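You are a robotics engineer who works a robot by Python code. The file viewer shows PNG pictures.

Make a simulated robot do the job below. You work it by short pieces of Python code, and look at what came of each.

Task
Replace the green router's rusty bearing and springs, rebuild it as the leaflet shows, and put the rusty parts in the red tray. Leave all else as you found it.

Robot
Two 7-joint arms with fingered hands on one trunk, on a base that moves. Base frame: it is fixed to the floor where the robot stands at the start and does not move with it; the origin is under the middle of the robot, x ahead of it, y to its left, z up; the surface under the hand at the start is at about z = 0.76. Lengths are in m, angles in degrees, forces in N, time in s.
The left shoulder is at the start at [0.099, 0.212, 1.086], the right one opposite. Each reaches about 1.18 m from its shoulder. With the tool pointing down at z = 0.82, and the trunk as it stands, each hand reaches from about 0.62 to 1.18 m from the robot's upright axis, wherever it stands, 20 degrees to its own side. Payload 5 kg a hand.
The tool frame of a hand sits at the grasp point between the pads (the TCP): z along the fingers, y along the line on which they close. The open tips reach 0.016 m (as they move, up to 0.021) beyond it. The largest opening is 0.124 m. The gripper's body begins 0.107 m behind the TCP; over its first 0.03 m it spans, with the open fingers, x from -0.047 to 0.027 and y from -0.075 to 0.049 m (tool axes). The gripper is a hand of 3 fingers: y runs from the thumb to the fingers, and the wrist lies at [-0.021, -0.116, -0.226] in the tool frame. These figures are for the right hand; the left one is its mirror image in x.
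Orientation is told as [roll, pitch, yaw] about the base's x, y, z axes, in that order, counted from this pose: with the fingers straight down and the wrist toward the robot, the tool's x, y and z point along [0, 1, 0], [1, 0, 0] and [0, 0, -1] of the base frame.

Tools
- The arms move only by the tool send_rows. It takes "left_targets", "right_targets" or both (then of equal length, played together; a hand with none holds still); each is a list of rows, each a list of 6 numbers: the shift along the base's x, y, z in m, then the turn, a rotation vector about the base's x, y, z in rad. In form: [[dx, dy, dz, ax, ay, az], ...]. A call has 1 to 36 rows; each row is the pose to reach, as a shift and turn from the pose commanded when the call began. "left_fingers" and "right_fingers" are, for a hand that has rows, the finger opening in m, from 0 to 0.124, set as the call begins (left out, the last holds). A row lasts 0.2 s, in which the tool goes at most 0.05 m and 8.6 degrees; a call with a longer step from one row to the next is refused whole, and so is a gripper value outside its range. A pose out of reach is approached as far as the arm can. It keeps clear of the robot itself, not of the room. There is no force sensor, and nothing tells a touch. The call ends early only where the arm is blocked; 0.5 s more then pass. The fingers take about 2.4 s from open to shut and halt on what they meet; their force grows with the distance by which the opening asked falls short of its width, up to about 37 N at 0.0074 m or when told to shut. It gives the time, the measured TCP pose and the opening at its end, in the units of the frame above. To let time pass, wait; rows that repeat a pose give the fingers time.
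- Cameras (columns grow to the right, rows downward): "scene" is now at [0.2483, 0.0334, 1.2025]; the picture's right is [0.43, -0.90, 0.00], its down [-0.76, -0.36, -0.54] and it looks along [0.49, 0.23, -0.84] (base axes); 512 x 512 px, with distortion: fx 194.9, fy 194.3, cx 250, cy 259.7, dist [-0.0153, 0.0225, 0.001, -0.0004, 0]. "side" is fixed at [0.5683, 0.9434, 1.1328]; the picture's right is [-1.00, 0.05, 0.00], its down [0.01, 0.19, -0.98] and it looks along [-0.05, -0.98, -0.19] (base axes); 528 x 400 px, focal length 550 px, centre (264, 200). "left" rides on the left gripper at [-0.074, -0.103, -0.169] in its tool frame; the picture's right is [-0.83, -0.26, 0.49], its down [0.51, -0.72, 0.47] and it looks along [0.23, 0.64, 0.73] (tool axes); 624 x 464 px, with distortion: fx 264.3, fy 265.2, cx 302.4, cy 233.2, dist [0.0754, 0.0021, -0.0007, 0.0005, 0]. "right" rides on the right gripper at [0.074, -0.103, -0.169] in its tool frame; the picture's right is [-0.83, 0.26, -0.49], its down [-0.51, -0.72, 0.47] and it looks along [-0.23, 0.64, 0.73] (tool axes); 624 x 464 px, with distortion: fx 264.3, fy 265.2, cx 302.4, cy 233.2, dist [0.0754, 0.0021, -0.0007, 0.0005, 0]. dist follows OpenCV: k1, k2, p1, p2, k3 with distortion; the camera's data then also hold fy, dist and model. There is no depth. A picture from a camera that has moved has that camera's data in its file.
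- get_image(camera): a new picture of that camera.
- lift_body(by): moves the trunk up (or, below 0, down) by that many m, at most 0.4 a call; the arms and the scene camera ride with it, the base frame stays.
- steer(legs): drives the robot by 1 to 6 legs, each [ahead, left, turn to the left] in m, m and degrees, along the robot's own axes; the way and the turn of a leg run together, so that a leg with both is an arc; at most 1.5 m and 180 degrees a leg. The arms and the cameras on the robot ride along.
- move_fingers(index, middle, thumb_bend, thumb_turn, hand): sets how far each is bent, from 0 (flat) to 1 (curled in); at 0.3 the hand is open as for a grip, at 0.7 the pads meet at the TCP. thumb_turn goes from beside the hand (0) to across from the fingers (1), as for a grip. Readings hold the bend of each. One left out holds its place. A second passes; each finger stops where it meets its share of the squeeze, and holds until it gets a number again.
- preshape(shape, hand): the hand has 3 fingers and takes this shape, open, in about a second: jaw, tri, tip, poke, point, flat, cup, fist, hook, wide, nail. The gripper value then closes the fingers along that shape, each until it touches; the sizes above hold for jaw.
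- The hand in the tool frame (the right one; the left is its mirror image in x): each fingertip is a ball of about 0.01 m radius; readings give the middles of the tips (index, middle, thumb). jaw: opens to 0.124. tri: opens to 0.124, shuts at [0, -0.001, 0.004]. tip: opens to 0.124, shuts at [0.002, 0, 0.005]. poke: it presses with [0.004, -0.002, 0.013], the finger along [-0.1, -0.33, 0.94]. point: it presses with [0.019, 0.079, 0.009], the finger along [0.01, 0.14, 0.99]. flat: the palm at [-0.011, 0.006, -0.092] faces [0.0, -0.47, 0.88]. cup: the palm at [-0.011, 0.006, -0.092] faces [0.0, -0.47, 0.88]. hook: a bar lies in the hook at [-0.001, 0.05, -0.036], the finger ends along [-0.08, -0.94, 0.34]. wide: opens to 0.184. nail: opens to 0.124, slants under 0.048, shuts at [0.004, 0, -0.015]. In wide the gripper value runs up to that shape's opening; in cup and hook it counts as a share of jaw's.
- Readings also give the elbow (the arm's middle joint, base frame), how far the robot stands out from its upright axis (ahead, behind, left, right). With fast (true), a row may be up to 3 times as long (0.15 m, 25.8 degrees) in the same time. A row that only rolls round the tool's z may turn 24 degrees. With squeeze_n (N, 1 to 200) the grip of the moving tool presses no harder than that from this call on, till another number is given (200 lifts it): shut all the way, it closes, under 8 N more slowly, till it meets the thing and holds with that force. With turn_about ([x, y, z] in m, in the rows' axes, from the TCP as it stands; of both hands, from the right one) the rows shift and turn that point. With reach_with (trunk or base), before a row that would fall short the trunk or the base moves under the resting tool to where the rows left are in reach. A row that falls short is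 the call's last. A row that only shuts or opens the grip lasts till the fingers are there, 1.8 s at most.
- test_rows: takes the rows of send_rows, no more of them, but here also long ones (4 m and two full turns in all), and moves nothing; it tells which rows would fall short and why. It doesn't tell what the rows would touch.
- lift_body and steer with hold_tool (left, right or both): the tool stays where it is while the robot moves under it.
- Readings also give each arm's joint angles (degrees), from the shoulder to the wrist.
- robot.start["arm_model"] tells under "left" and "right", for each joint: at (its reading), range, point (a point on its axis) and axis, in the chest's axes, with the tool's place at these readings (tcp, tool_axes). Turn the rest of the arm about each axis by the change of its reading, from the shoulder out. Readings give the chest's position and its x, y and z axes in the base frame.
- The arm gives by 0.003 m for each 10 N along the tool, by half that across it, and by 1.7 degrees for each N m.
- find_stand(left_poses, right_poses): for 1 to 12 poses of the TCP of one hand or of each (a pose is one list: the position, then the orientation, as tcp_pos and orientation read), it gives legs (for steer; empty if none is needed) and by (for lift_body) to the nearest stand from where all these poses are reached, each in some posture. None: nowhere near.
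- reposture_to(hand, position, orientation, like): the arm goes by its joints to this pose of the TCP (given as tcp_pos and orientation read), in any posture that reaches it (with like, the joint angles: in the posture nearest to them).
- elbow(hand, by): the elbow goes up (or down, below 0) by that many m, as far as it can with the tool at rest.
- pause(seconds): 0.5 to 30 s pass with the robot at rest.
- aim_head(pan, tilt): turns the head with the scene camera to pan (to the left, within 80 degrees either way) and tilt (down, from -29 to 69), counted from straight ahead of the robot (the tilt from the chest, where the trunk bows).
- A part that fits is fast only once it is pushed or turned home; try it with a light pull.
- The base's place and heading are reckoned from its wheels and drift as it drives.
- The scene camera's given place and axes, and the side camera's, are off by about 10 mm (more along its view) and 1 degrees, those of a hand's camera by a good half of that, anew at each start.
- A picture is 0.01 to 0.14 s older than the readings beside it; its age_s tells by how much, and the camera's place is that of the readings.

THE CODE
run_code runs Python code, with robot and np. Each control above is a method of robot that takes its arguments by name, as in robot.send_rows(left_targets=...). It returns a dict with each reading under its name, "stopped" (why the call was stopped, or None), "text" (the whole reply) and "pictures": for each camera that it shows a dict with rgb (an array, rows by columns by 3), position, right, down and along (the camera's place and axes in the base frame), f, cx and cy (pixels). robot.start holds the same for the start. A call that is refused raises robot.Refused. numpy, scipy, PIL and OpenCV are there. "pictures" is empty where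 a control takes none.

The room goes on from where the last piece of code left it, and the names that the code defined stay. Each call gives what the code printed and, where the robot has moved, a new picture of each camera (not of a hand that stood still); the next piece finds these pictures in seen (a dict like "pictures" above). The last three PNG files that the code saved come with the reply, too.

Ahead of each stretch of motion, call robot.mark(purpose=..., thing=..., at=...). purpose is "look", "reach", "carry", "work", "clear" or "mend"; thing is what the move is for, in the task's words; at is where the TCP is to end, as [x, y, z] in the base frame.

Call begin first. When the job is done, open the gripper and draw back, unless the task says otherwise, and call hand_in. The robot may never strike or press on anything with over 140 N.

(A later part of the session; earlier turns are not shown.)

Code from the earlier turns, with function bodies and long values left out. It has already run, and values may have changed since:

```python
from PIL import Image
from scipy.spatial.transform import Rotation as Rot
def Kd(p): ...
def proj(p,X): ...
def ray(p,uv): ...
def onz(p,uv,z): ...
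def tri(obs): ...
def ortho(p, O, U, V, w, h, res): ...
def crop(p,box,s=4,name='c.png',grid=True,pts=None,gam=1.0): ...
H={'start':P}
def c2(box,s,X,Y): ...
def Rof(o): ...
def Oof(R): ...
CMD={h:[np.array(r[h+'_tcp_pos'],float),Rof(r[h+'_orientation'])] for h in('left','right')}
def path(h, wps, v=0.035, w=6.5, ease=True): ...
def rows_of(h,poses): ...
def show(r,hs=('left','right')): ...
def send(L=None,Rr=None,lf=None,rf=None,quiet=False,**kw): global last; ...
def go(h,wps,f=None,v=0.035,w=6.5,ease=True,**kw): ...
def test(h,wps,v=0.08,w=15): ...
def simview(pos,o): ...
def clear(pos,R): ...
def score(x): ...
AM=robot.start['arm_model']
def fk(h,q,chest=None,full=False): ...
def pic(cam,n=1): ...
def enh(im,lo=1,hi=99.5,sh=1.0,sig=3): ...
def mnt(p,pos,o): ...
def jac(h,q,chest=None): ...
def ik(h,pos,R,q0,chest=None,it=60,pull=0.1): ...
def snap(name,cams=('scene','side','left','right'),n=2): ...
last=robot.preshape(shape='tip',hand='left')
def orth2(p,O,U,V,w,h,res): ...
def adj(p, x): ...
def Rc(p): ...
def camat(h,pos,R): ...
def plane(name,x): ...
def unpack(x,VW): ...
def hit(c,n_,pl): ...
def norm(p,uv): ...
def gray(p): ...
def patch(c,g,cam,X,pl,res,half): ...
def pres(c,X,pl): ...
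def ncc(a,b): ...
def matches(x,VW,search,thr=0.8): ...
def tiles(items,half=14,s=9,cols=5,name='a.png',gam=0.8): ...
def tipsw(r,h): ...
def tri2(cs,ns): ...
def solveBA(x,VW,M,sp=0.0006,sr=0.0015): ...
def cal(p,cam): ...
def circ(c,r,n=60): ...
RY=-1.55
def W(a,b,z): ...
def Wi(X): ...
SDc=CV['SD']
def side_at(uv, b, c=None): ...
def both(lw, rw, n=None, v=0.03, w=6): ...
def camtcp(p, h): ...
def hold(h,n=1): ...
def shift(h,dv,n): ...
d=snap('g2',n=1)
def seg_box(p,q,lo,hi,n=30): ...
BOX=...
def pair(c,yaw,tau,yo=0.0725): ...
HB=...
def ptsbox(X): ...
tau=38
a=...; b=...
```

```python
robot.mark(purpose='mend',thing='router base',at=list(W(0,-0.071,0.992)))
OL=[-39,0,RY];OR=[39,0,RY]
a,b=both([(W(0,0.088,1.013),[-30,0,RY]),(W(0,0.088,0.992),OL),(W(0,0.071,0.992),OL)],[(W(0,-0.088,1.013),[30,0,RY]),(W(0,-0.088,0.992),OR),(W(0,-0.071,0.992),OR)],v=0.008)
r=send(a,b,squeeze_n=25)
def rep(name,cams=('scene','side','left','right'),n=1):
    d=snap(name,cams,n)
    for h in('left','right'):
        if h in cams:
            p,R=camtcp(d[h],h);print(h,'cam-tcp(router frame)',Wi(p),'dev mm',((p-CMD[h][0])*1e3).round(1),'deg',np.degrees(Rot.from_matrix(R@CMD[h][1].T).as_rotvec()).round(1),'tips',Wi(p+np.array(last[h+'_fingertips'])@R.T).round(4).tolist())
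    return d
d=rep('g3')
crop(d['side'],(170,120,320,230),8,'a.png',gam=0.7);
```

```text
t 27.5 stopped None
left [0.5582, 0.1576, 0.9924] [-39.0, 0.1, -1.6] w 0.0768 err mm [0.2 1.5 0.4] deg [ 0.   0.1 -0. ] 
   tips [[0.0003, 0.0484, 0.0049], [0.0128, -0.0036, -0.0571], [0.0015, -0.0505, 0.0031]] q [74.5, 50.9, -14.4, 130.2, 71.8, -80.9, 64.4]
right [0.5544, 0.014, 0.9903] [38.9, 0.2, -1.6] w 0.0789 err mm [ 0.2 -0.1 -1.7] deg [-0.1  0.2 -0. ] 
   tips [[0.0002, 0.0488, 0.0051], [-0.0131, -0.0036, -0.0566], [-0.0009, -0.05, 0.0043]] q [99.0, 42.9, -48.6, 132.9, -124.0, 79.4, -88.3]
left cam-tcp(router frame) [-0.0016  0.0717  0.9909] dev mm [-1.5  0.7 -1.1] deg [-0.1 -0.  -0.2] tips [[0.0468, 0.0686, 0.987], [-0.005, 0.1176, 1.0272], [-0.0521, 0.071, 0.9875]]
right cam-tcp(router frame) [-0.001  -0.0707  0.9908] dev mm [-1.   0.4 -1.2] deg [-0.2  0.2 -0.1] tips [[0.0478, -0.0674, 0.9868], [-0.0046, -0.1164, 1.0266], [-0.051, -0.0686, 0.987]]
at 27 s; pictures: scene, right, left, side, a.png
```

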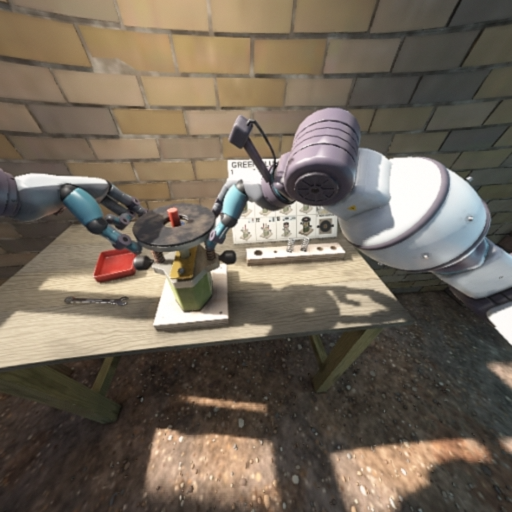

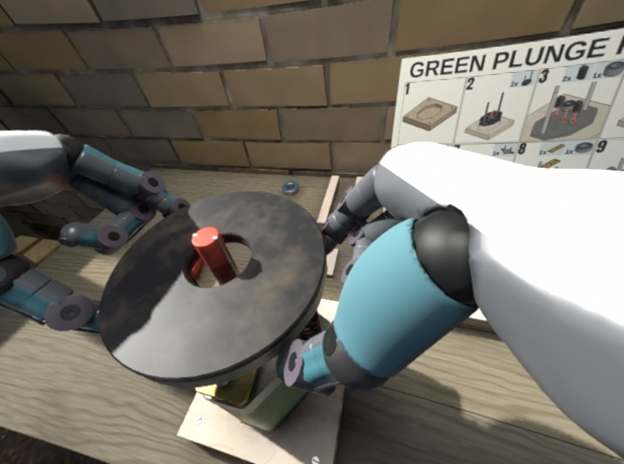

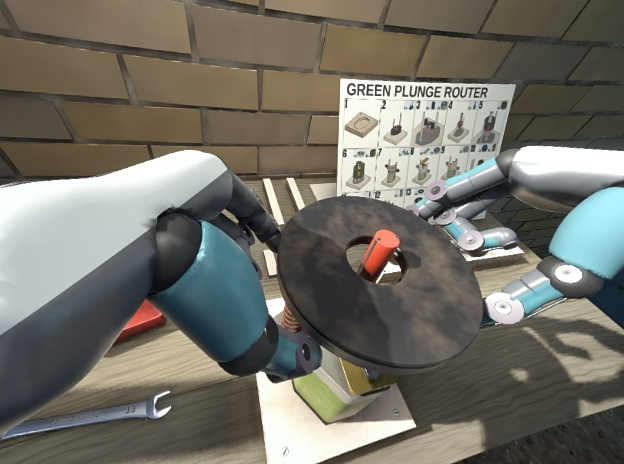

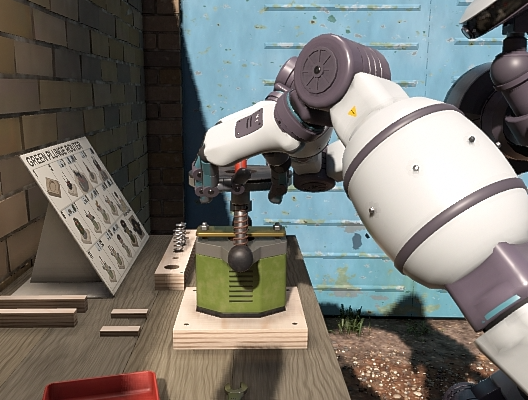

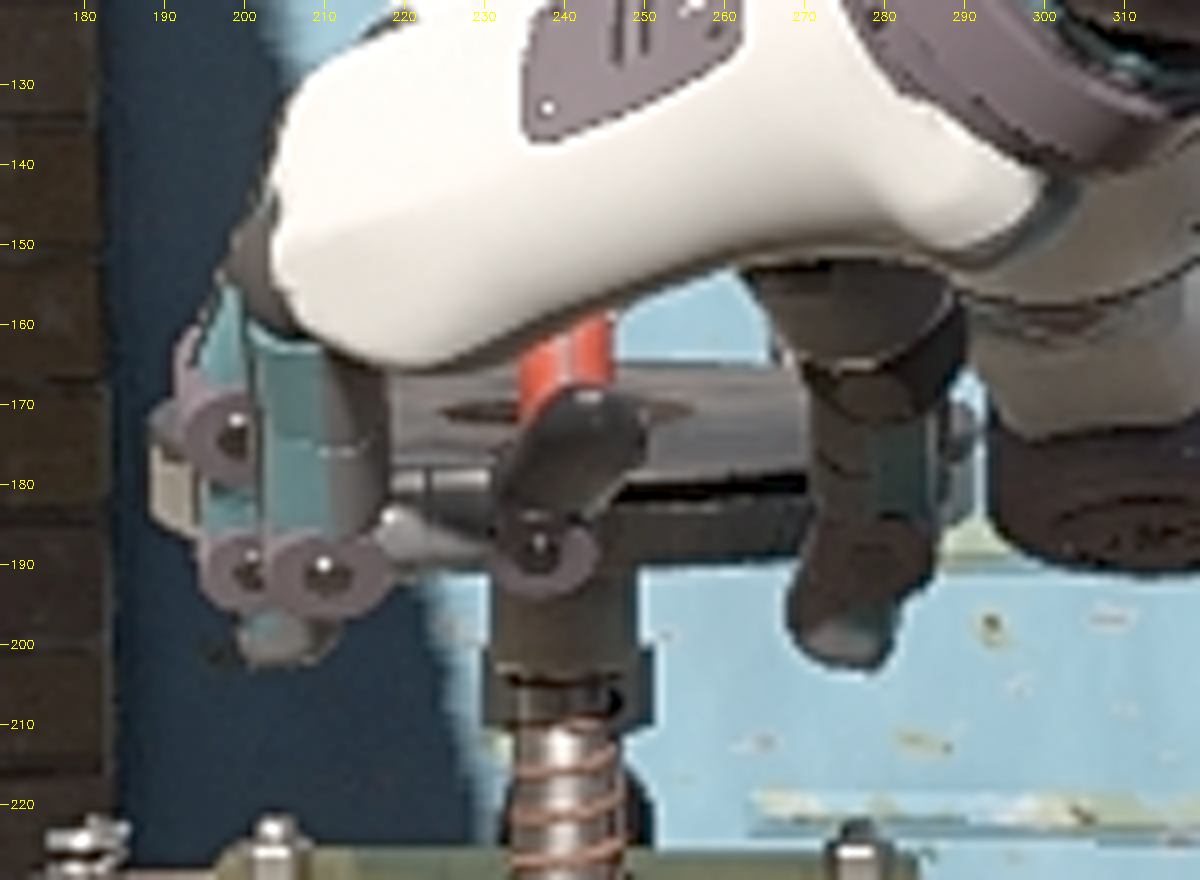

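```python
robot.mark(purpose='carry',thing='router base with its sole',at=[0.50,-0.35,0.78])
r=send(shift('left',[0.001,-0.001,0.014],4),shift('right',[0.001,0.001,0.014],4))
d=rep('g4')
crop(d['side'],(170,120,320,230),8,'a.png',gam=0.7);
```

```text
t 28.8 stopped None
left [0.5602, 0.1561, 1.0046] [-39.0, 0.2, -1.6] w 0.0755 err mm [ 1.2  1.  -1.4] deg [ 0.   0.2 -0. ] 
   tips [[0.0006, 0.0497, 0.0044], [0.0128, -0.0036, -0.0571], [0.0015, -0.0505, 0.0031]] q [76.7, 50.6, -14.7, 129.7, 72.7, -82.2, 65.1]
right [0.5551, 0.0137, 1.0045] [38.8, 0.3, -1.6] w 0.0823 err mm [-0.1 -1.4 -1.5] deg [-0.2  0.3 -0. ] 
   tips [[0.0001, 0.0492, 0.0044], [-0.0131, -0.0036, -0.0566], [-0.0009, -0.0513, 0.0037]] q [100.5, 42.4, -48.0, 132.4, -122.5, 80.5, -88.2]
left cam-tcp(router frame) [0.0014 0.0721 1.0054] dev mm [ 0.4  2.1 -0.6] deg [-0.   0.1 -0.2] tips [[0.0511, 0.0697, 1.0016], [-0.002, 0.118, 1.0418], [-0.0491, 0.0715, 1.0021]]
right cam-tcp(router frame) [-0.0005 -0.0694  1.0044] dev mm [-1.5  0.6 -1.6] deg [-0.1  0.3 -0. ] tips [[0.0487, -0.0666, 1.0008], [-0.004, -0.1151, 1.0403], [-0.0518, -0.0677, 1.0013]]
at 29 s; pictures: scene, right, left, side, a.png
```

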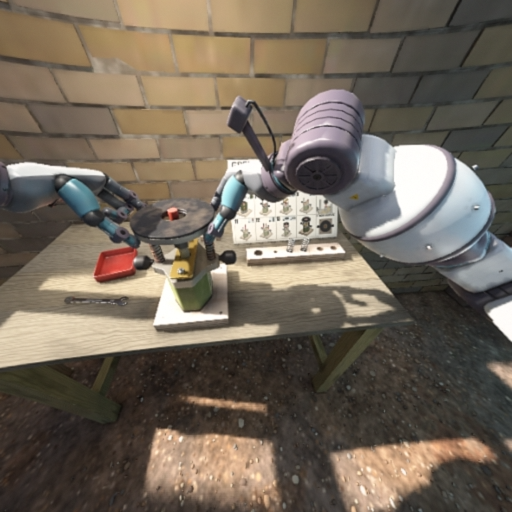

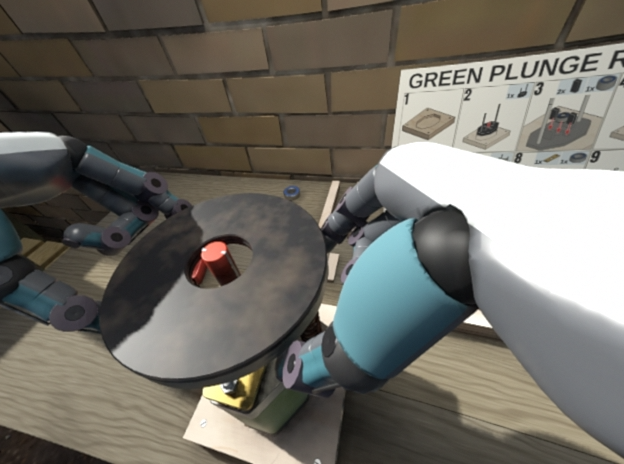

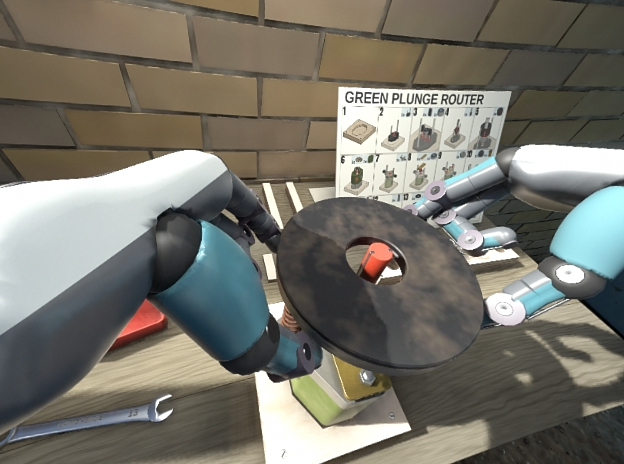

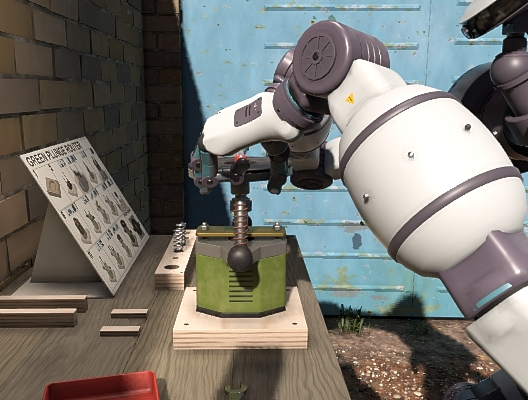

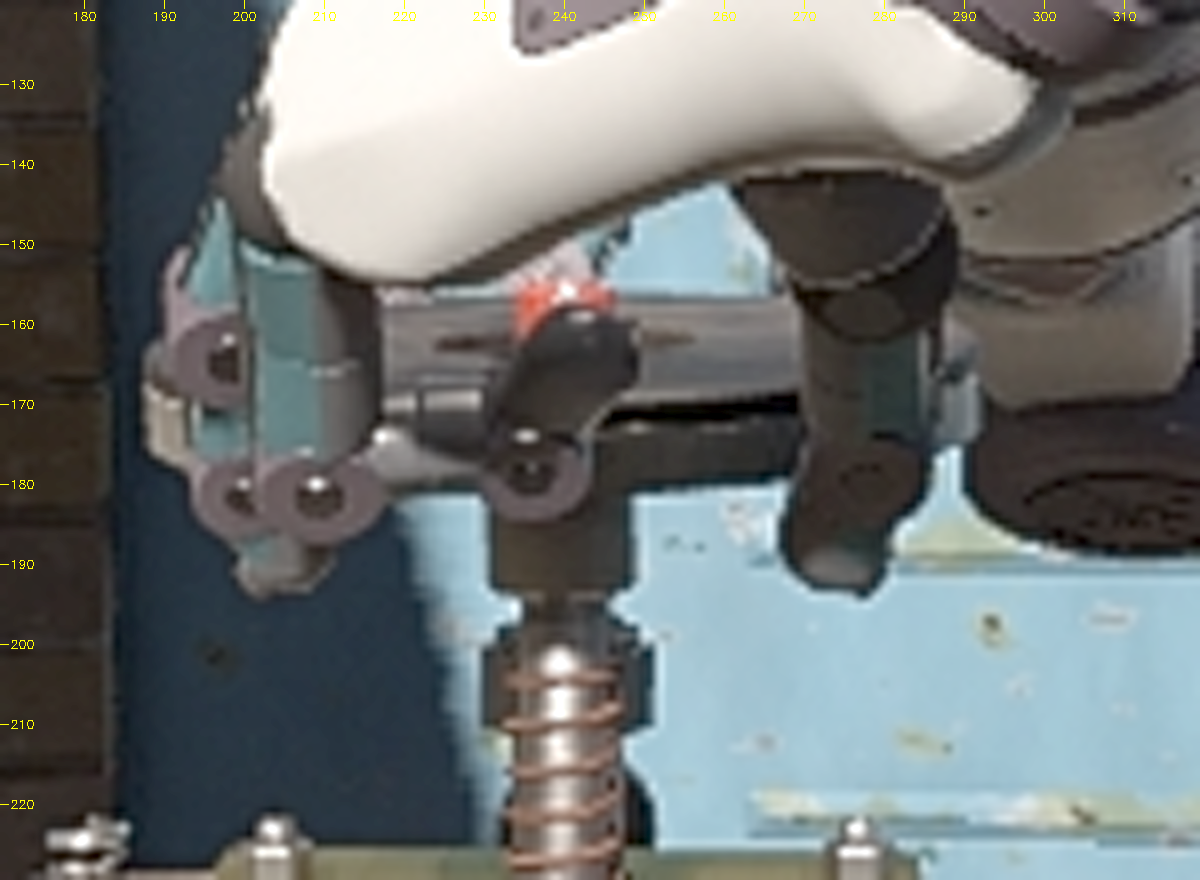

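```python
r=send(shift('left',[0,0,0.064],9),shift('right',[0,0,0.064],9))
d=rep('g5',n=2)
crop(d['side'],(170,90,320,230),8,'a.png',gam=0.7);
print(last['left_elbow'],last['right_elbow'])
```

```text
t 31.2 stopped None
left [0.5602, 0.1547, 1.0694] [-39.0, 0.2, -1.6] w 0.0791 err mm [ 1.2 -0.4 -0.6] deg [ 0.   0.2 -0. ] 
   tips [[-0.0004, 0.0487, 0.0047], [0.0128, -0.0036, -0.0571], [0.0004, -0.0493, 0.0043]] q [86.1, 49.3, -15.9, 127.4, 76.5, -87.6, 67.6]
right [0.5561, 0.0137, 1.0676] [38.9, 0.4, -1.7] w 0.0761 err mm [ 0.9 -1.4 -2.4] deg [-0.1  0.4 -0.1] 
   tips [[0.0, 0.0488, 0.0054], [-0.0131, -0.0036, -0.0566], [-0.0001, -0.0493, 0.0036]] q [106.8, 40.3, -45.6, 130.1, -116.6, 84.9, -87.8]
left cam-tcp(router frame) [0.0016 0.0707 1.0692] dev mm [ 0.6  0.6 -0.8] deg [-0.   0.1 -0.1] tips [[0.0503, 0.0673, 1.0657], [-0.0019, 0.1165, 1.1055], [-0.0477, 0.0683, 1.0656]]
right cam-tcp(router frame) [ 0.0016 -0.0696  1.0663] dev mm [ 0.7  0.4 -3.7] deg [-0.2  0.4 -0.2] tips [[0.0504, -0.0664, 1.0617], [-0.0019, -0.1152, 1.1022], [-0.0477, -0.0672, 1.0637]]
[0.2794, 0.5679, 0.9084] [0.3772, -0.5022, 0.9837]
at 31 s; pictures: scene, right, left, side, a.png
```

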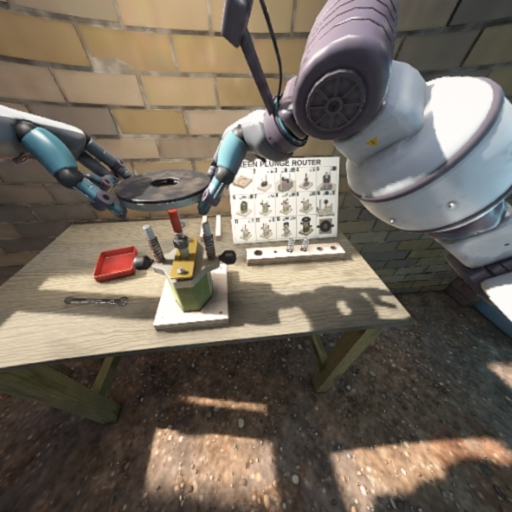

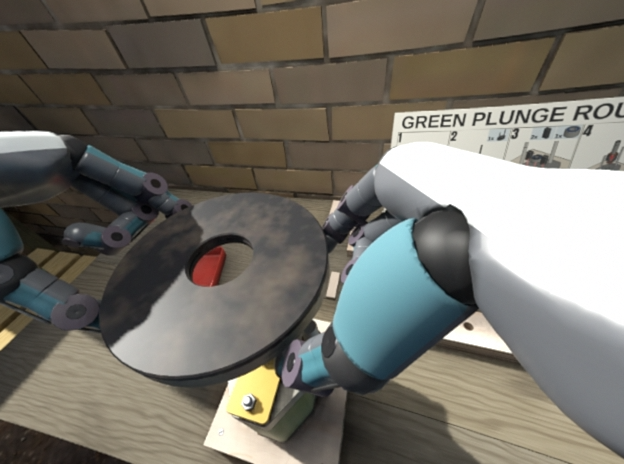

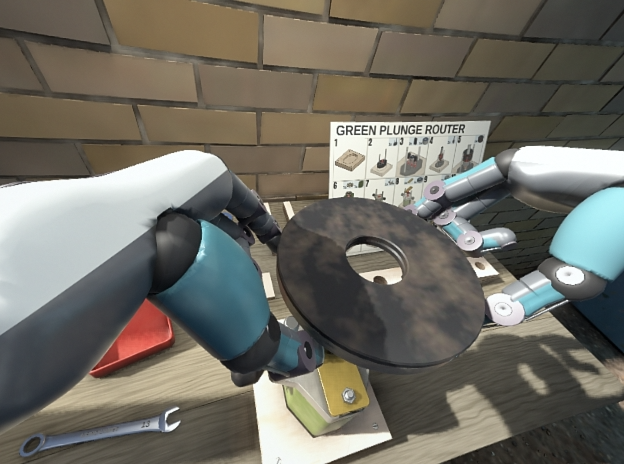

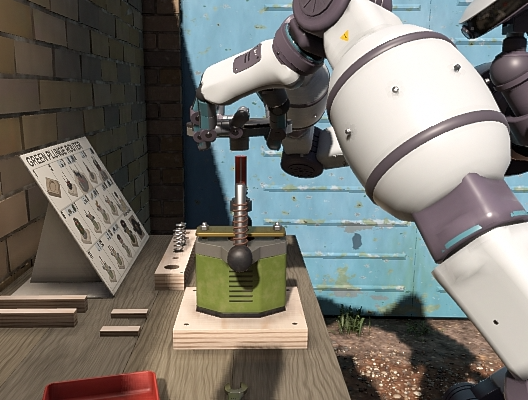

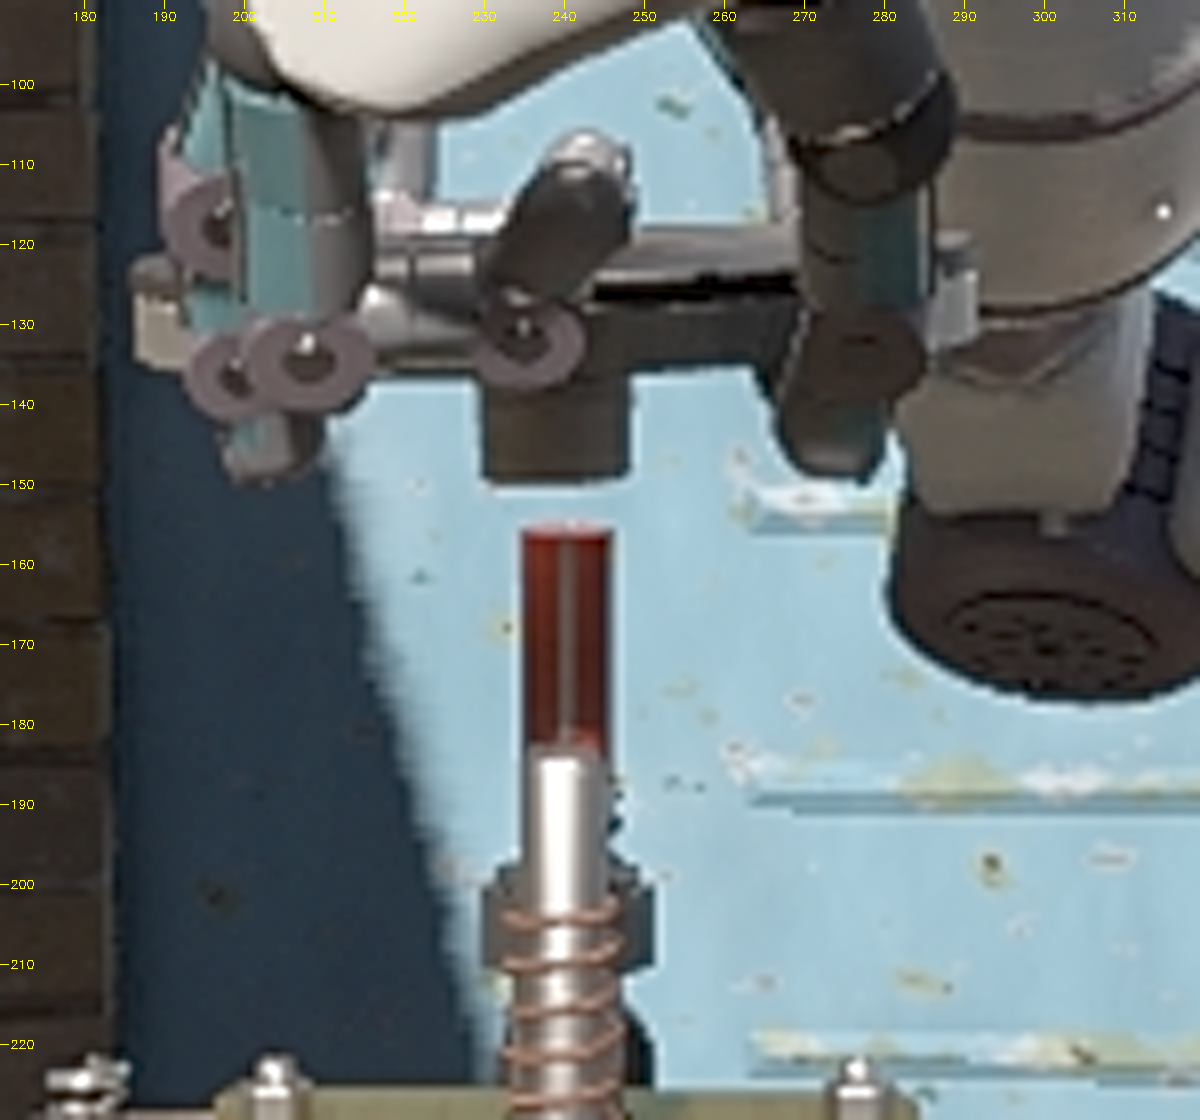

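```python
def pairpath(way,tau=39,yo=0.069,v=0.022):
    return both([pair(c,y,tau,yo)[0] for c,y in way],[pair(c,y,tau,yo)[1] for c,y in way],v=v)
a,b=pairpath([([0.555,0.07,1.082],RY),([0.51,-0.20,1.08],RY),([0.502,-0.27,1.04],RY),([0.502,-0.28,0.96],RY)])
print(len(a))
r=send(a,b)
d=rep('g6',n=1)
print(last['left_elbow'],last['right_elbow'])
_,_,p1,_=fk('left',last['left_joint angles'],full=True);print(p1)
```

```text
23
t 36.3 stopped None
left [0.5035, -0.2088, 0.9597] [-39.0, 0.2, -1.5] w 0.0754 err mm [-0.4  2.2 -0.3] deg [0.  0.2 0. ] 
   tips [[0.0, 0.0481, 0.0051], [0.0128, -0.0036, -0.0571], [0.0005, -0.0505, 0.0028]] q [96.4, 16.3, -56.2, 129.2, 37.6, -92.4, 98.0]
right [0.4995, -0.3494, 0.9593] [38.9, 0.3, -1.6] w 0.079 err mm [-0.6 -0.4 -0.7] deg [-0.1  0.3 -0. ] 
   tips [[-0.0002, 0.0482, 0.0051], [-0.0131, -0.0036, -0.0566], [-0.0006, -0.0501, 0.0041]] q [76.5, 102.8, -41.1, 127.5, -68.5, 33.7, -144.1]
left cam-tcp(router frame) [-0.0461 -0.2948  0.9584] dev mm [-1.8  2.6 -1.6] deg [-0.   0.1 -0. ] tips [[0.002, -0.2981, 0.9544], [-0.0496, -0.249, 0.9947], [-0.0966, -0.2962, 0.956]]
right cam-tcp(router frame) [-0.0459 -0.435   0.959 ] dev mm [-1.7  0.5 -1. ] deg [-0.1  0.3 -0.2] tips [[0.0023, -0.4321, 0.9546], [-0.0495, -0.4807, 0.9948], [-0.096, -0.4327, 0.9556]]
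[0.4276, 0.3171, 0.8682] [-0.0212, -0.6847, 1.164]
[[ 0.0129  0.1276  1.084 ]
 [ 0.0131  0.2114  1.084 ]
 [ 0.1326  0.2513  1.0153]
 [ 0.4287  0.3159  0.8683]
 [ 0.4405  0.1932  0.9461]
 [ 0.3935 -0.0456  1.1221]
 [ 0.4257 -0.0742  1.0879]]
at 36 s; pictures: scene, right, left, side
```

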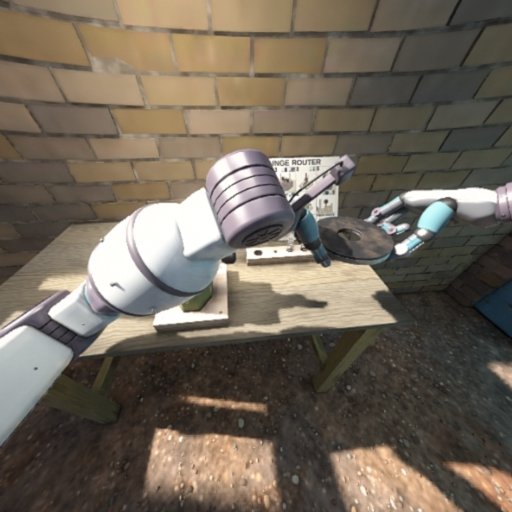

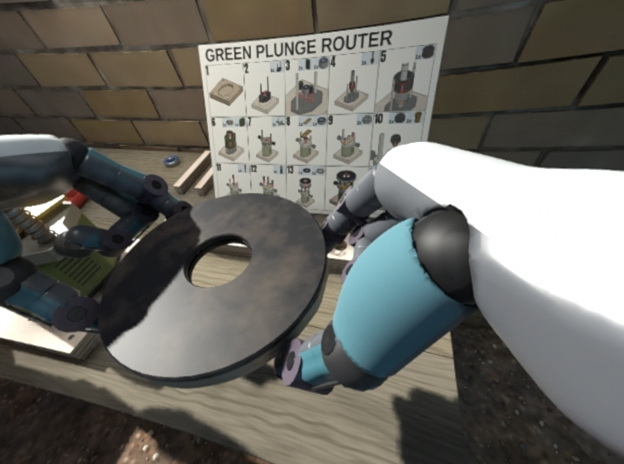

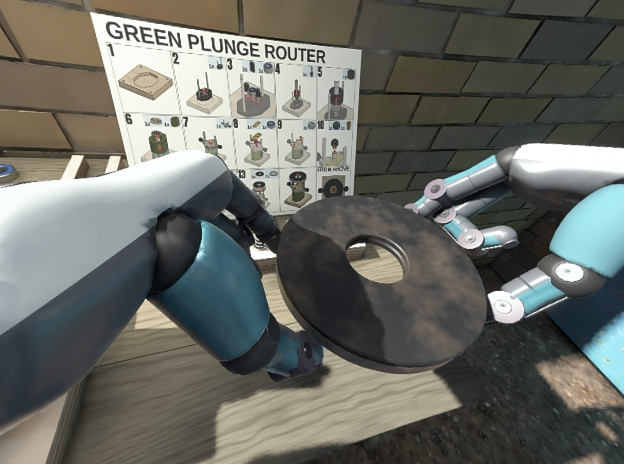

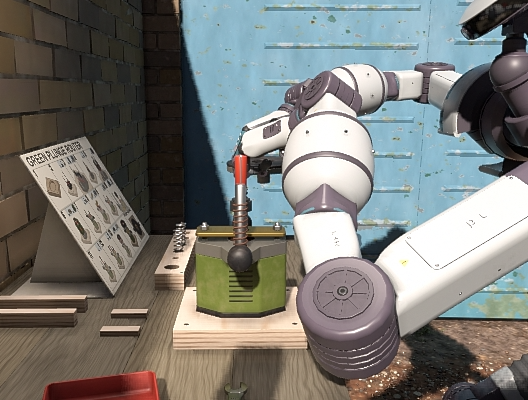

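```python
def ik_sw(h,pos,R,q0,ez,it=80):
    lo,hi=np.array(AM[h]['range']).T;q=np.array(q0,float)
    for i in range(it):
        p,Rc_,pts,axs=fk(h,q,None,True)
        J=np.vstack([np.cross(axs,p-pts).T,axs.T,np.r_[np.cross(axs[:3],pts[3]-pts[:3])[:,2],0,0,0,0][None]])
        e=np.r_[pos-p,Rot.from_matrix(R@Rc_.T).as_rotvec(),ez-pts[3][2]]
        dq=J.T@np.linalg.solve(J@J.T+1e-5*np.eye(7),e);dq*=min(1,0.1/(np.abs(dq).max()+1e-9));q=np.clip(q+np.degrees(dq),lo,hi)
    return q,np.linalg.norm(e),pts
def swivel(pts):
    s,e,w=pts[1],pts[3],pts[5];a=(w-s)/np.linalg.norm(w-s);dn=np.array([0,0,-1.]);dn-=a*(dn@a);dn/=np.linalg.norm(dn);v=e-s;v-=a*(v@a)
    return np.degrees(np.arctan2(np.cross(dn,v)@a,dn@v))
for k in('b2','g3','g5','g6'):
    rr=H[k]['r'];print(k,[round(swivel(fk(h,rr[h+'_joint angles'],(np.array(rr['chest position']),np.array(rr['chest axes']).T),True)[2])) for h in('left','right')])
for z in(0.96,0.775):
    q=last['left_joint angles']
    for ez in(0.87,0.95,1.03,1.1,1.17):
        l=pair([0.50,-0.29,z],RY,39,0.069)[0]
        q,e,pts=ik_sw('left',l[0],l[1],q,ez)
        ball=pts[4]+0.42*(pts[5]-pts[4])
        print(z,ez,q.round(),round(e,4),'sw',round(swivel(pts)),pts[3],'fore',round(min(seg_box(pts[4],pts[5],*b) for b in BOX),3))
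print(proj(SDc,[p1[4]+t*(p1[5]-p1[4]) for t in(0,.3,.4,.5,.6,1)]))
```

```text
b2 [51, -64]
g3 [49, -62]
g5 [46, -60]
g6 [53, -99]
0.96 0.87 [ 97.  15. -57. 128.  37. -93.  99.] 0.0 sw 53 [0.4327 0.3026 0.87  ] fore 0.063
0.96 0.95 [108.  20. -67. 128.  41. -85. 108.] 0.0 sw 67 [0.4543 0.3439 0.95  ] fore 0.1
0.96 1.03 [118.  23. -77. 128.  45. -77. 117.] 0.0 sw 79 [0.4634 0.3678 1.03  ] fore 0.102
0.96 1.1 [128.  25. -86. 128.  46. -71. 124.] 0.0 sw 89 [0.4631 0.3771 1.1   ] fore 0.122
0.96 1.17 [138.  25. -95. 128.  47. -64. 131.] 0.0 sw 99 [0.4554 0.3762 1.17  ] fore 0.151
0.775 0.87 [ 97.  25. -82. 125.  22. -71. 112.] 0.0 sw 70 [0.4088 0.3782 0.87  ] fore 0.074
0.775 0.95 [109.  25. -94. 125.  23. -67. 124.] 0.0 sw 82 [0.4416 0.3805 0.95  ] fore 0.059
0.775 1.03 [ 121.   23. -105.  125.   23.  -62.  135.] 0.0 sw 95 [0.4635 0.3675 1.03  ] fore 0.063
0.775 1.1 [ 130.   20. -114.  125.   22.  -58.  146.] 0.0 sw 106 [0.4739 0.3439 1.1   ] fore 0.077
0.775 1.17 [ 139.   15. -123.  125.   20.  -54.  158.] 0.0 sw 117 [0.4752 0.3077 1.17  ] fore 0.088
[[323.7546 229.9847]
 [326.0854 184.4704]
 [326.7887 170.7356]
 [327.4595 157.636 ]
 [328.1001 145.1285]
 [330.3965 100.2841]]
at 36 s; pictures: none, as the robot has not moved
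```

```python
def router_cloud():
    X=[]
    poly=[(0.071,0.02),(0.03,0.047),(-0.03,0.047),(-0.071,0.02),(-0.071,-0.02),(-0.03,-0.047),(0.03,-0.047),(0.071,-0.02)]
    for i in range(8):
        for t in np.linspace(0,1,6):
            q=np.array(poly[i])*(1-t)+np.array(poly[(i+1)%8])*t
            for z in np.linspace(0.79,0.921,10): X.append(W(q[0],q[1],z))
    for s in(1,-1):
        X+=list(circ(W(s*0.058,0,0.934),0.006,6))
        for z in np.linspace(0.91,1.0,8): X+=list(circ(W(0,s*0.055,z),0.011,6))
        for a in np.linspace(0,6.28,8):
            for b in(0.07,0.1,0.115,0.128): X.append(W(0.018*np.cos(a),s*b,0.897+0.018*np.sin(a)))
    for z in np.linspace(0.92,1.039,8): X+=list(circ(W(0,0,z),0.012,6))
    for t in np.linspace(-1,1,12): X+= [W(-0.1,0.09*t,0.792),W(0.1*t,-0.09,0.792),W(0.1*t,0.09,0.792)]
    for y in np.linspace(-0.47,0.66,60): X.append([0.415+0.0276*y,y,0.76])
    return np.array(X)
RCL=router_cloud()
def armclear(pts):
    out=[]
    for t in np.linspace(-0.3,1,27):
        c=pts[4]+t*(pts[5]-pts[4]);r_=max(0.043,0.073*np.sqrt(max(0,1-((t-0.48)/0.42)**2)),0.052*(t>0.85))
        out.append(np.linalg.norm(RCL-c,axis=1).min()-r_)
    return min(out),np.linalg.norm(RCL-pts[3],axis=1).min()-0.07
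print('now',armclear(p1))
print(onz(cal(H['b2']['scene'],'scene'),[(412,321),(300,333),(100,356)],0.7604))
for c,yaw in[([0.50,-0.29,0.775],RY),([0.49,-0.27,0.775],RY),([0.495,-0.27,0.775],6),([0.495,-0.25,0.775],10)]:
    q=last['left_joint angles'];l,rr=pair(c,yaw,39,0.069)
    for ez in(0.87,0.95,1.03,1.1,1.17):
        q,e,pts=ik_sw('left',l[0],l[1],q,ez)
        print(c,yaw,ez,q.round(),round(e,4),'sw',round(swivel(pts)),np.round(armclear(pts),3),'hand',np.linalg.norm(RCL[None]-(l[0]+HB@l[1].T)[:,None],axis=2).min().round(3))
    a,b=pairpath([(c,yaw)])
    print(robot.test_rows(left_targets=rows_of('left',a),right_targets=rows_of('right',b))['text'].split('left fingertips')[0][:400])
```

```text
now (np.float64(0.0322480104920831), np.float64(0.0384112378840198))
[[ 0.3994 -0.4818  0.7604]
 [ 0.4059 -0.1778  0.7604]
 [ 0.4152  0.2904  0.7604]]
[0.5, -0.29, 0.775] -1.55 0.87 [ 97.  25. -82. 125.  22. -71. 112.] 0.0 sw 70 [0.003 0.041] hand 0.068
[0.5, -0.29, 0.775] -1.55 0.95 [109.  25. -94. 125.  23. -67. 124.] 0.0 sw 82 [-0.008  0.121] hand 0.068
[0.5, -0.29, 0.775] -1.55 1.03 [ 121.   23. -105.  125.   23.  -62.  135.] 0.0 sw 95 [-0.001  0.144] hand 0.068
[0.5, -0.29, 0.775] -1.55 1.1 [ 130.   20. -114.  125.   22.  -58.  146.] 0.0 sw 106 [0.011 0.162] hand 0.068
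[0.5, -0.29, 0.775] -1.55 1.17 [ 139.   15. -123.  125.   20.  -54.  158.] 0.0 sw 117 [0.031 0.175] hand 0.068
every row is in reach

[0.49, -0.27, 0.775] -1.55 0.87 [ 97.  27. -82. 128.  22. -71. 112.] 0.0 sw 70 [0.015 0.043] hand 0.059
[0.49, -0.27, 0.775] -1.55 0.95 [109.  28. -94. 128.  23. -67. 124.] 0.0 sw 83 [0.004 0.12 ] hand 0.059
[0.49, -0.27, 0.775] -1.55 1.03 [ 121.   26. -106.  128.   22.  -62.  135.] 0.0 sw 95 [0.008 0.161] hand 0.059
[0.49, -0.27, 0.775] -1.55 1.1 [ 130.   22. -115.  128.   21.  -59.  146.] 0.0 sw 106 [0.017 0.18 ] hand 0.059
[0.49, -0.27, 0.775] -1.55 1.17 [ 139.   18. -124.  128.   19.  -55.  158.] 0.0 sw 117 [0.033 0.188] hand 0.059
every row is in reach

[0.495, -0.27, 0.775] 6 0.87 [ 97.  25. -85. 129.  18. -79. 121.] 0.0 sw 70 [0.024 0.041] hand 0.075
[0.495, -0.27, 0.775] 6 0.95 [109.  25. -96. 129.  20. -76. 132.] 0.0 sw 83 [0.012 0.121] hand 0.075
[0.495, -0.27, 0.775] 6 1.03 [ 121.   23. -106.  129.   21.  -72.  143.] 0.0 sw 95 [0.016 0.14 ] hand 0.075
[0.495, -0.27, 0.775] 6 1.1 [ 130.   19. -115.  129.   21.  -68.  153.] 0.0 sw 106 [0.027 0.157] hand 0.075
[0.495, -0.27, 0.775] 6 1.17 [ 139.   15. -123.  129.   21.  -64.  164.] 0.0 sw 117 [0.046 0.17 ] hand 0.075
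every row is in reach

[0.495, -0.25, 0.775] 10 0.87 [ 97.  26. -85. 132.  16. -83. 124.] 0.0 sw 70 [0.036 0.042] hand 0.066
[0.495, -0.25, 0.775] 10 0.95 [109.  26. -97. 132.  18. -80. 135.] 0.0 sw 83 [0.023 0.121] hand 0.066
[0.495, -0.25, 0.775] 10 1.03 [ 121.   24. -107.  132.   20.  -76.  146.] 0.0 sw 95 [0.024 0.146] hand 0.066
[0.495, -0.25, 0.775] 10 1.1 [ 130.   20. -116.  132.   21.  -73.  156.] 0.0 sw 106 [0.035 0.162] hand 0.066
[0.495, -0.25, 0.775] 10 1.17 [ 139.   15. -124.  132.   22.  -69.  167.] 0.0 sw 117 [0.052 0.173] hand 0.066
every row is in reach
at 36 s; pictures: scene, side
```

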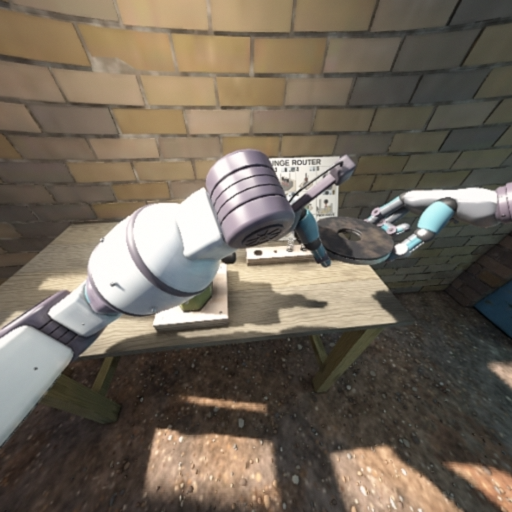

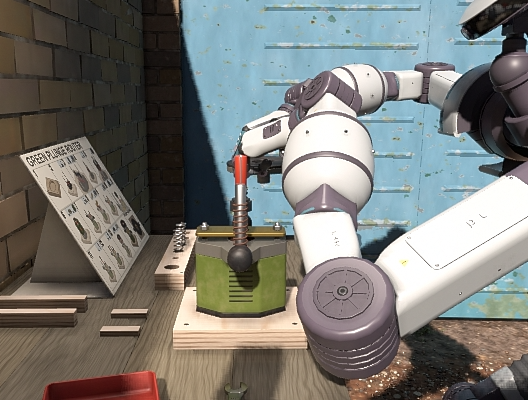

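```python
last=robot.elbow(hand='left',by=0.25);show(last);print(last['left_elbow'])
p1=fk('left',last['left_joint angles'],full=True)[2];print(swivel(p1),armclear(p1))
if last['left_elbow'][2]>1.05:
    a,b=pairpath([([0.492,-0.25,0.90],10),([0.492,-0.25,0.84],10)],v=0.016)
    r=send(a,b)
    p1=fk('left',last['left_joint angles'],full=True)[2];print(swivel(p1),armclear(p1),last['left_elbow'],last['right_elbow'])
d=rep('g7')
```

```text
t 38.6 stopped None
left [0.5035, -0.2068, 0.9597] [-39.0, 0.2, -1.5] w 0.0779 err mm [-0.4  4.2 -0.3] deg [0.  0.2 0. ] 
   tips [[0.0005, 0.0489, 0.0048], [0.0128, -0.0036, -0.0571], [0.0002, -0.0503, 0.0039]] q [131.3, 26.7, -89.0, 129.2, 47.6, -67.5, 124.9]
right [0.4987, -0.3499, 0.9601] [38.9, 0.2, -1.6] w 0.079 err mm [-1.4 -0.9  0.1] deg [-0.1  0.2 -0. ] 
   tips [[0.0, 0.0485, 0.005], [-0.0131, -0.0036, -0.0566], [-0.0006, -0.0501, 0.0041]] q [77.5, 102.8, -41.5, 127.6, -68.7, 34.1, -143.9]
[0.4539, 0.3907, 1.12]
92.23151880214161 (np.float64(0.07182409378087085), np.float64(0.21802812681932848))
t 41.4 stopped None
left [0.4824, -0.1812, 0.8409] [-38.9, 0.2, 9.6] w 0.0801 err mm [2.4 0.8 0.9] deg [ 0.1  0.2 -0.4] 
   tips [[0.0005, 0.0489, 0.0048], [0.0128, -0.0036, -0.0571], [0.0002, -0.0503, 0.0039]] q [121.5, 25.3, -98.2, 134.5, 28.2, -79.5, 140.4]
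right [0.5035, -0.3187, 0.84] [38.9, 0.2, 9.8] w 0.0769 err mm [-0.5 -0.7  0. ] deg [-0.1  0.2 -0.2] 
   tips [[0.0, 0.0485, 0.005], [-0.0131, -0.0036, -0.0566], [-0.0006, -0.0501, 0.0041]] q [71.8, 92.9, -48.1, 123.3, -67.0, 31.1, -162.3]
90.81971672476409 (np.float64(0.05378923189585247), np.float64(0.16263360344265113)) [0.4593, 0.3836, 1.0399] [0.0304, -0.6905, 1.0948]
left cam-tcp(router frame) [-0.0678 -0.2678  0.839 ] dev mm [ 1.   1.3 -1. ] deg [ 0.2  0.  -0.4] tips [[-0.0193, -0.2609, 0.835], [-0.0802, -0.2236, 0.8756], [-0.1167, -0.2798, 0.8359]]
right cam-tcp(router frame) [-0.0428 -0.4038  0.8393] dev mm [-1.6  0.5 -0.7] deg [ 0.1  0.2 -0.3] tips [[0.0041, -0.3913, 0.8353], [-0.0373, -0.4495, 0.875], [-0.0924, -0.4115, 0.8359]]
at 41 s; pictures: scene, right, left, side
```

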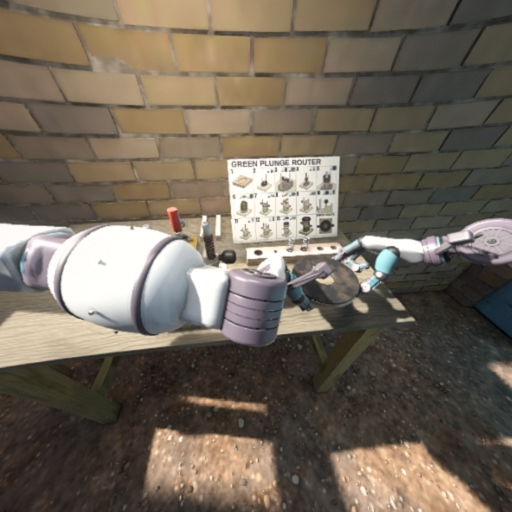

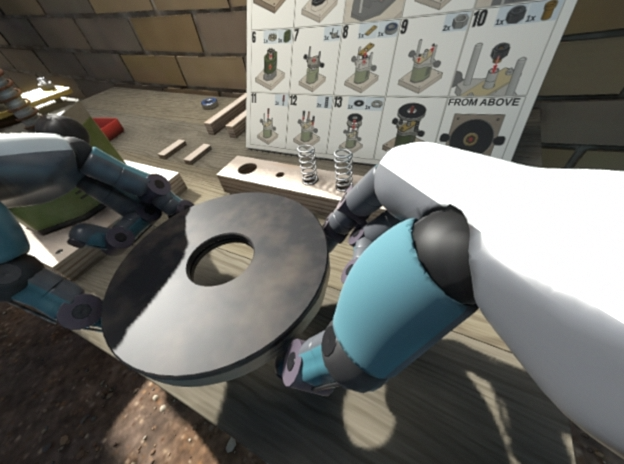

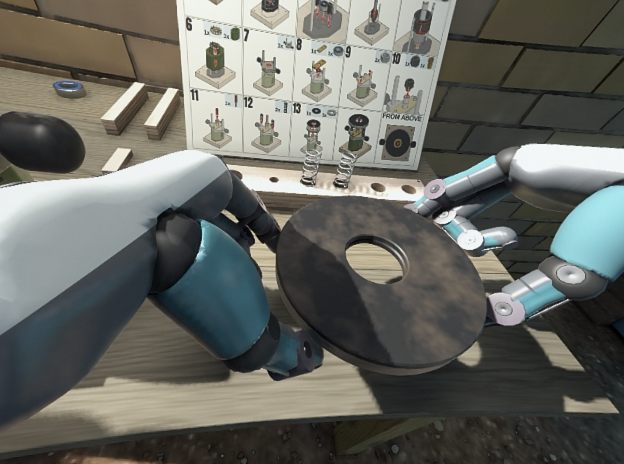

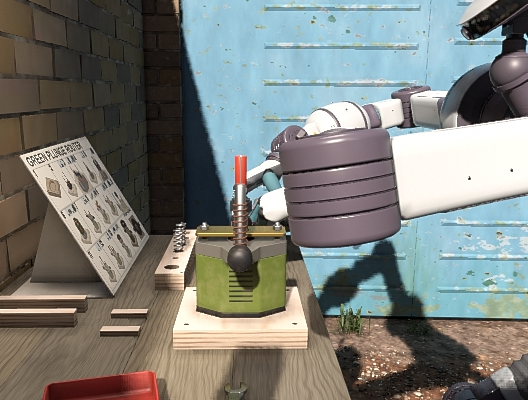

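```python
BC=np.array([0.492,-0.25,0.7762])
a,b=pairpath([([0.492,-0.25,0.79],10)],v=0.014)
a+= [pair([0.492,-0.25,z],10,39,0.069)[0] for z in(0.785,0.781,0.778,0.7762)];b+=[pair([0.492,-0.25,z],10,39,0.069)[1] for z in(0.785,0.781,0.778,0.7762)]
ex=[pair(BC+[0,0,dz],10,39,yo) for yo,dz in((0.08,0.001),(0.092,0.01),(0.10,0.03))]
t=robot.test_rows(left_targets=rows_of('left',a+[e[0] for e in ex]),right_targets=rows_of('right',b+[e[1] for e in ex]))['text'];print(t[:300])
if t.startswith('every row'):
    r=send(a,b)
    p1=fk('left',last['left_joint angles'],full=True)[2];print(swivel(p1),armclear(p1))
    d=rep('g8')
```

```text
every row is in reach
left fingertips at the last pose, as now bent (base frame): [[0.524, -0.146, 0.802], [0.463, -0.106, 0.842], [0.427, -0.162, 0.803]]
right fingertips at the last pose, as now bent (base frame): [[0.557, -0.337, 0.802], [0.513, -0.394, 0.842], [0.459, -0.355, 0.802]]
t 44.0 stopped None
left [0.4811, -0.1804, 0.7748] [-38.9, 0.2, 9.7] w 0.0754 err mm [ 1.1  1.6 -1.4] deg [ 0.1  0.2 -0.3] 
   tips [[-0.0011, 0.0486, 0.005], [0.0128, -0.0036, -0.0571], [-0.0004, -0.0493, 0.0034]] q [116.6, 25.0, -103.2, 132.1, 19.8, -77.4, 141.9]
right [0.5043, -0.3187, 0.7767] [39.1, 0.0, 9.8] w 0.0818 err mm [ 0.3 -0.7  0.5] deg [ 0.1  0.  -0.2] 
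   tips [[0.0, 0.0485, 0.005], [-0.0131, -0.0036, -0.0566], [0.0015, -0.05, 0.0034]] q [67.7, 90.1, -51.2, 121.2, -69.0, 26.2, -166.2]
90.31479536370139 (np.float64(0.023929424905761276), np.float64(0.14282728729391975))
left cam-tcp(router frame) [-0.0691 -0.2671  0.7755] dev mm [-0.2  2.  -0.7] deg [ 0.2  0.1 -0.3] tips [[-0.0207, -0.2616, 0.7723], [-0.0815, -0.2229, 0.812], [-0.117, -0.2791, 0.7732]]
right cam-tcp(router frame) [-0.0409 -0.4045  0.7753] dev mm [ 0.3 -0.2 -0.9] deg [-0.   0.  -0.4] tips [[0.0061, -0.392, 0.7714], [-0.0355, -0.4501, 0.8111], [-0.0906, -0.411, 0.7737]]
at 44 s; pictures: scene, right, left, side
```

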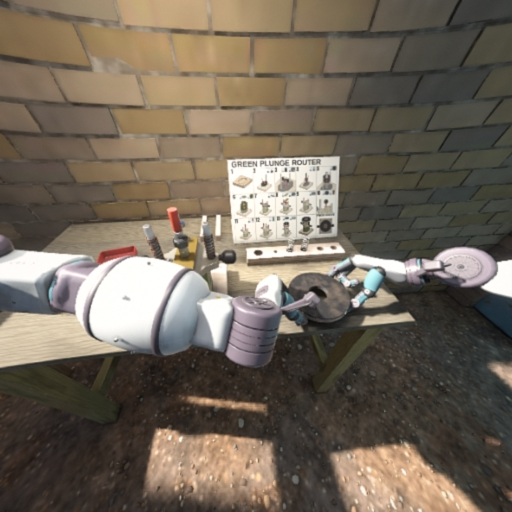

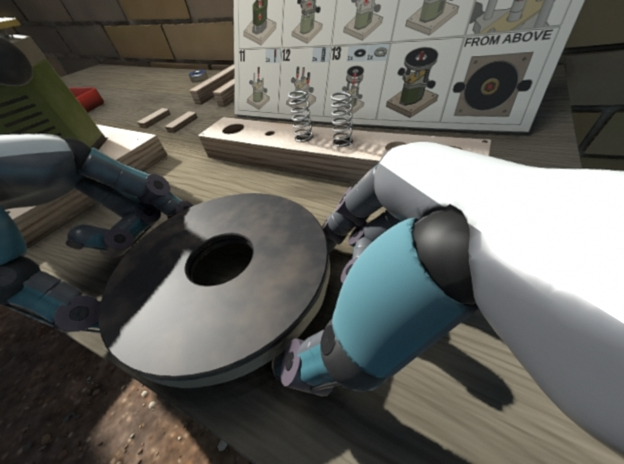

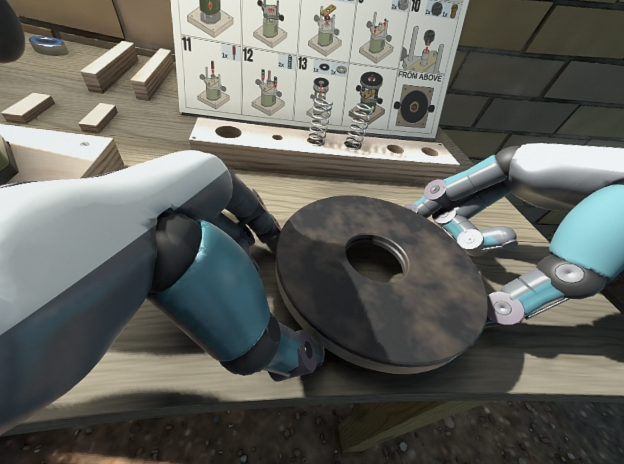

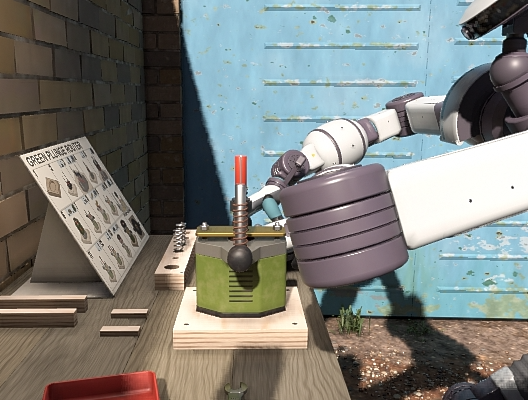

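```python
robot.mark(purpose='clear',thing='router base',at=[0.51,-0.35,0.86])
ex=[pair(BC+[0,0,dz],10,39,yo) for yo,dz in((0.072,-0.0003),(0.076,-0.0003),(0.082,0),(0.090,0.005),(0.096,0.02),(0.098,0.045),(0.098,0.07),(0.098,0.085))]
r=send([e[0] for e in ex],[e[1] for e in ex])
p1=fk('left',last['left_joint angles'],full=True)[2];print(swivel(p1),armclear(p1))
d=rep('g9',n=2)
```

```text
t 46.1 stopped None
left [0.4743, -0.1529, 0.8604] [-39.2, -0.1, 9.9] w 0.0781 err mm [-0.7  0.6 -0.8] deg [-0.2 -0.1 -0.1] 
   tips [[-0.0002, 0.0481, 0.0049], [0.0128, -0.0036, -0.0571], [-0.0001, -0.0503, 0.0043]] q [123.2, 28.7, -97.3, 138.1, 29.9, -79.7, 140.2]
right [0.5086, -0.345, 0.8614] [38.9, 0.1, 10.0] w 0.0762 err mm [-0.4  1.5  0.2] deg [-0.1  0.1  0. ] 
   tips [[0.0, 0.0485, 0.005], [-0.0131, -0.0036, -0.0566], [0.0, -0.0503, 0.0032]] q [83.2, 94.1, -57.0, 120.9, -61.6, 34.6, -167.2]
91.40876107482228 (np.float64(0.07932949375155623), np.float64(0.1951033415839345))
left cam-tcp(router frame) [-0.0759 -0.2418  0.8612] dev mm [-1.3 -1.1 -0. ] deg [ 0.  -0.2 -0. ] tips [[-0.0281, -0.2354, 0.8577], [-0.0888, -0.1976, 0.8975], [-0.1246, -0.2546, 0.8577]]
right cam-tcp(router frame) [-0.0375 -0.4311  0.8606] dev mm [-2.   1.7 -0.6] deg [-0.   0.2 -0.2] tips [[0.0095, -0.4185, 0.8566], [-0.0319, -0.4767, 0.8964], [-0.0872, -0.439, 0.8583]]
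at 46 s; pictures: scene, right, left, side
```

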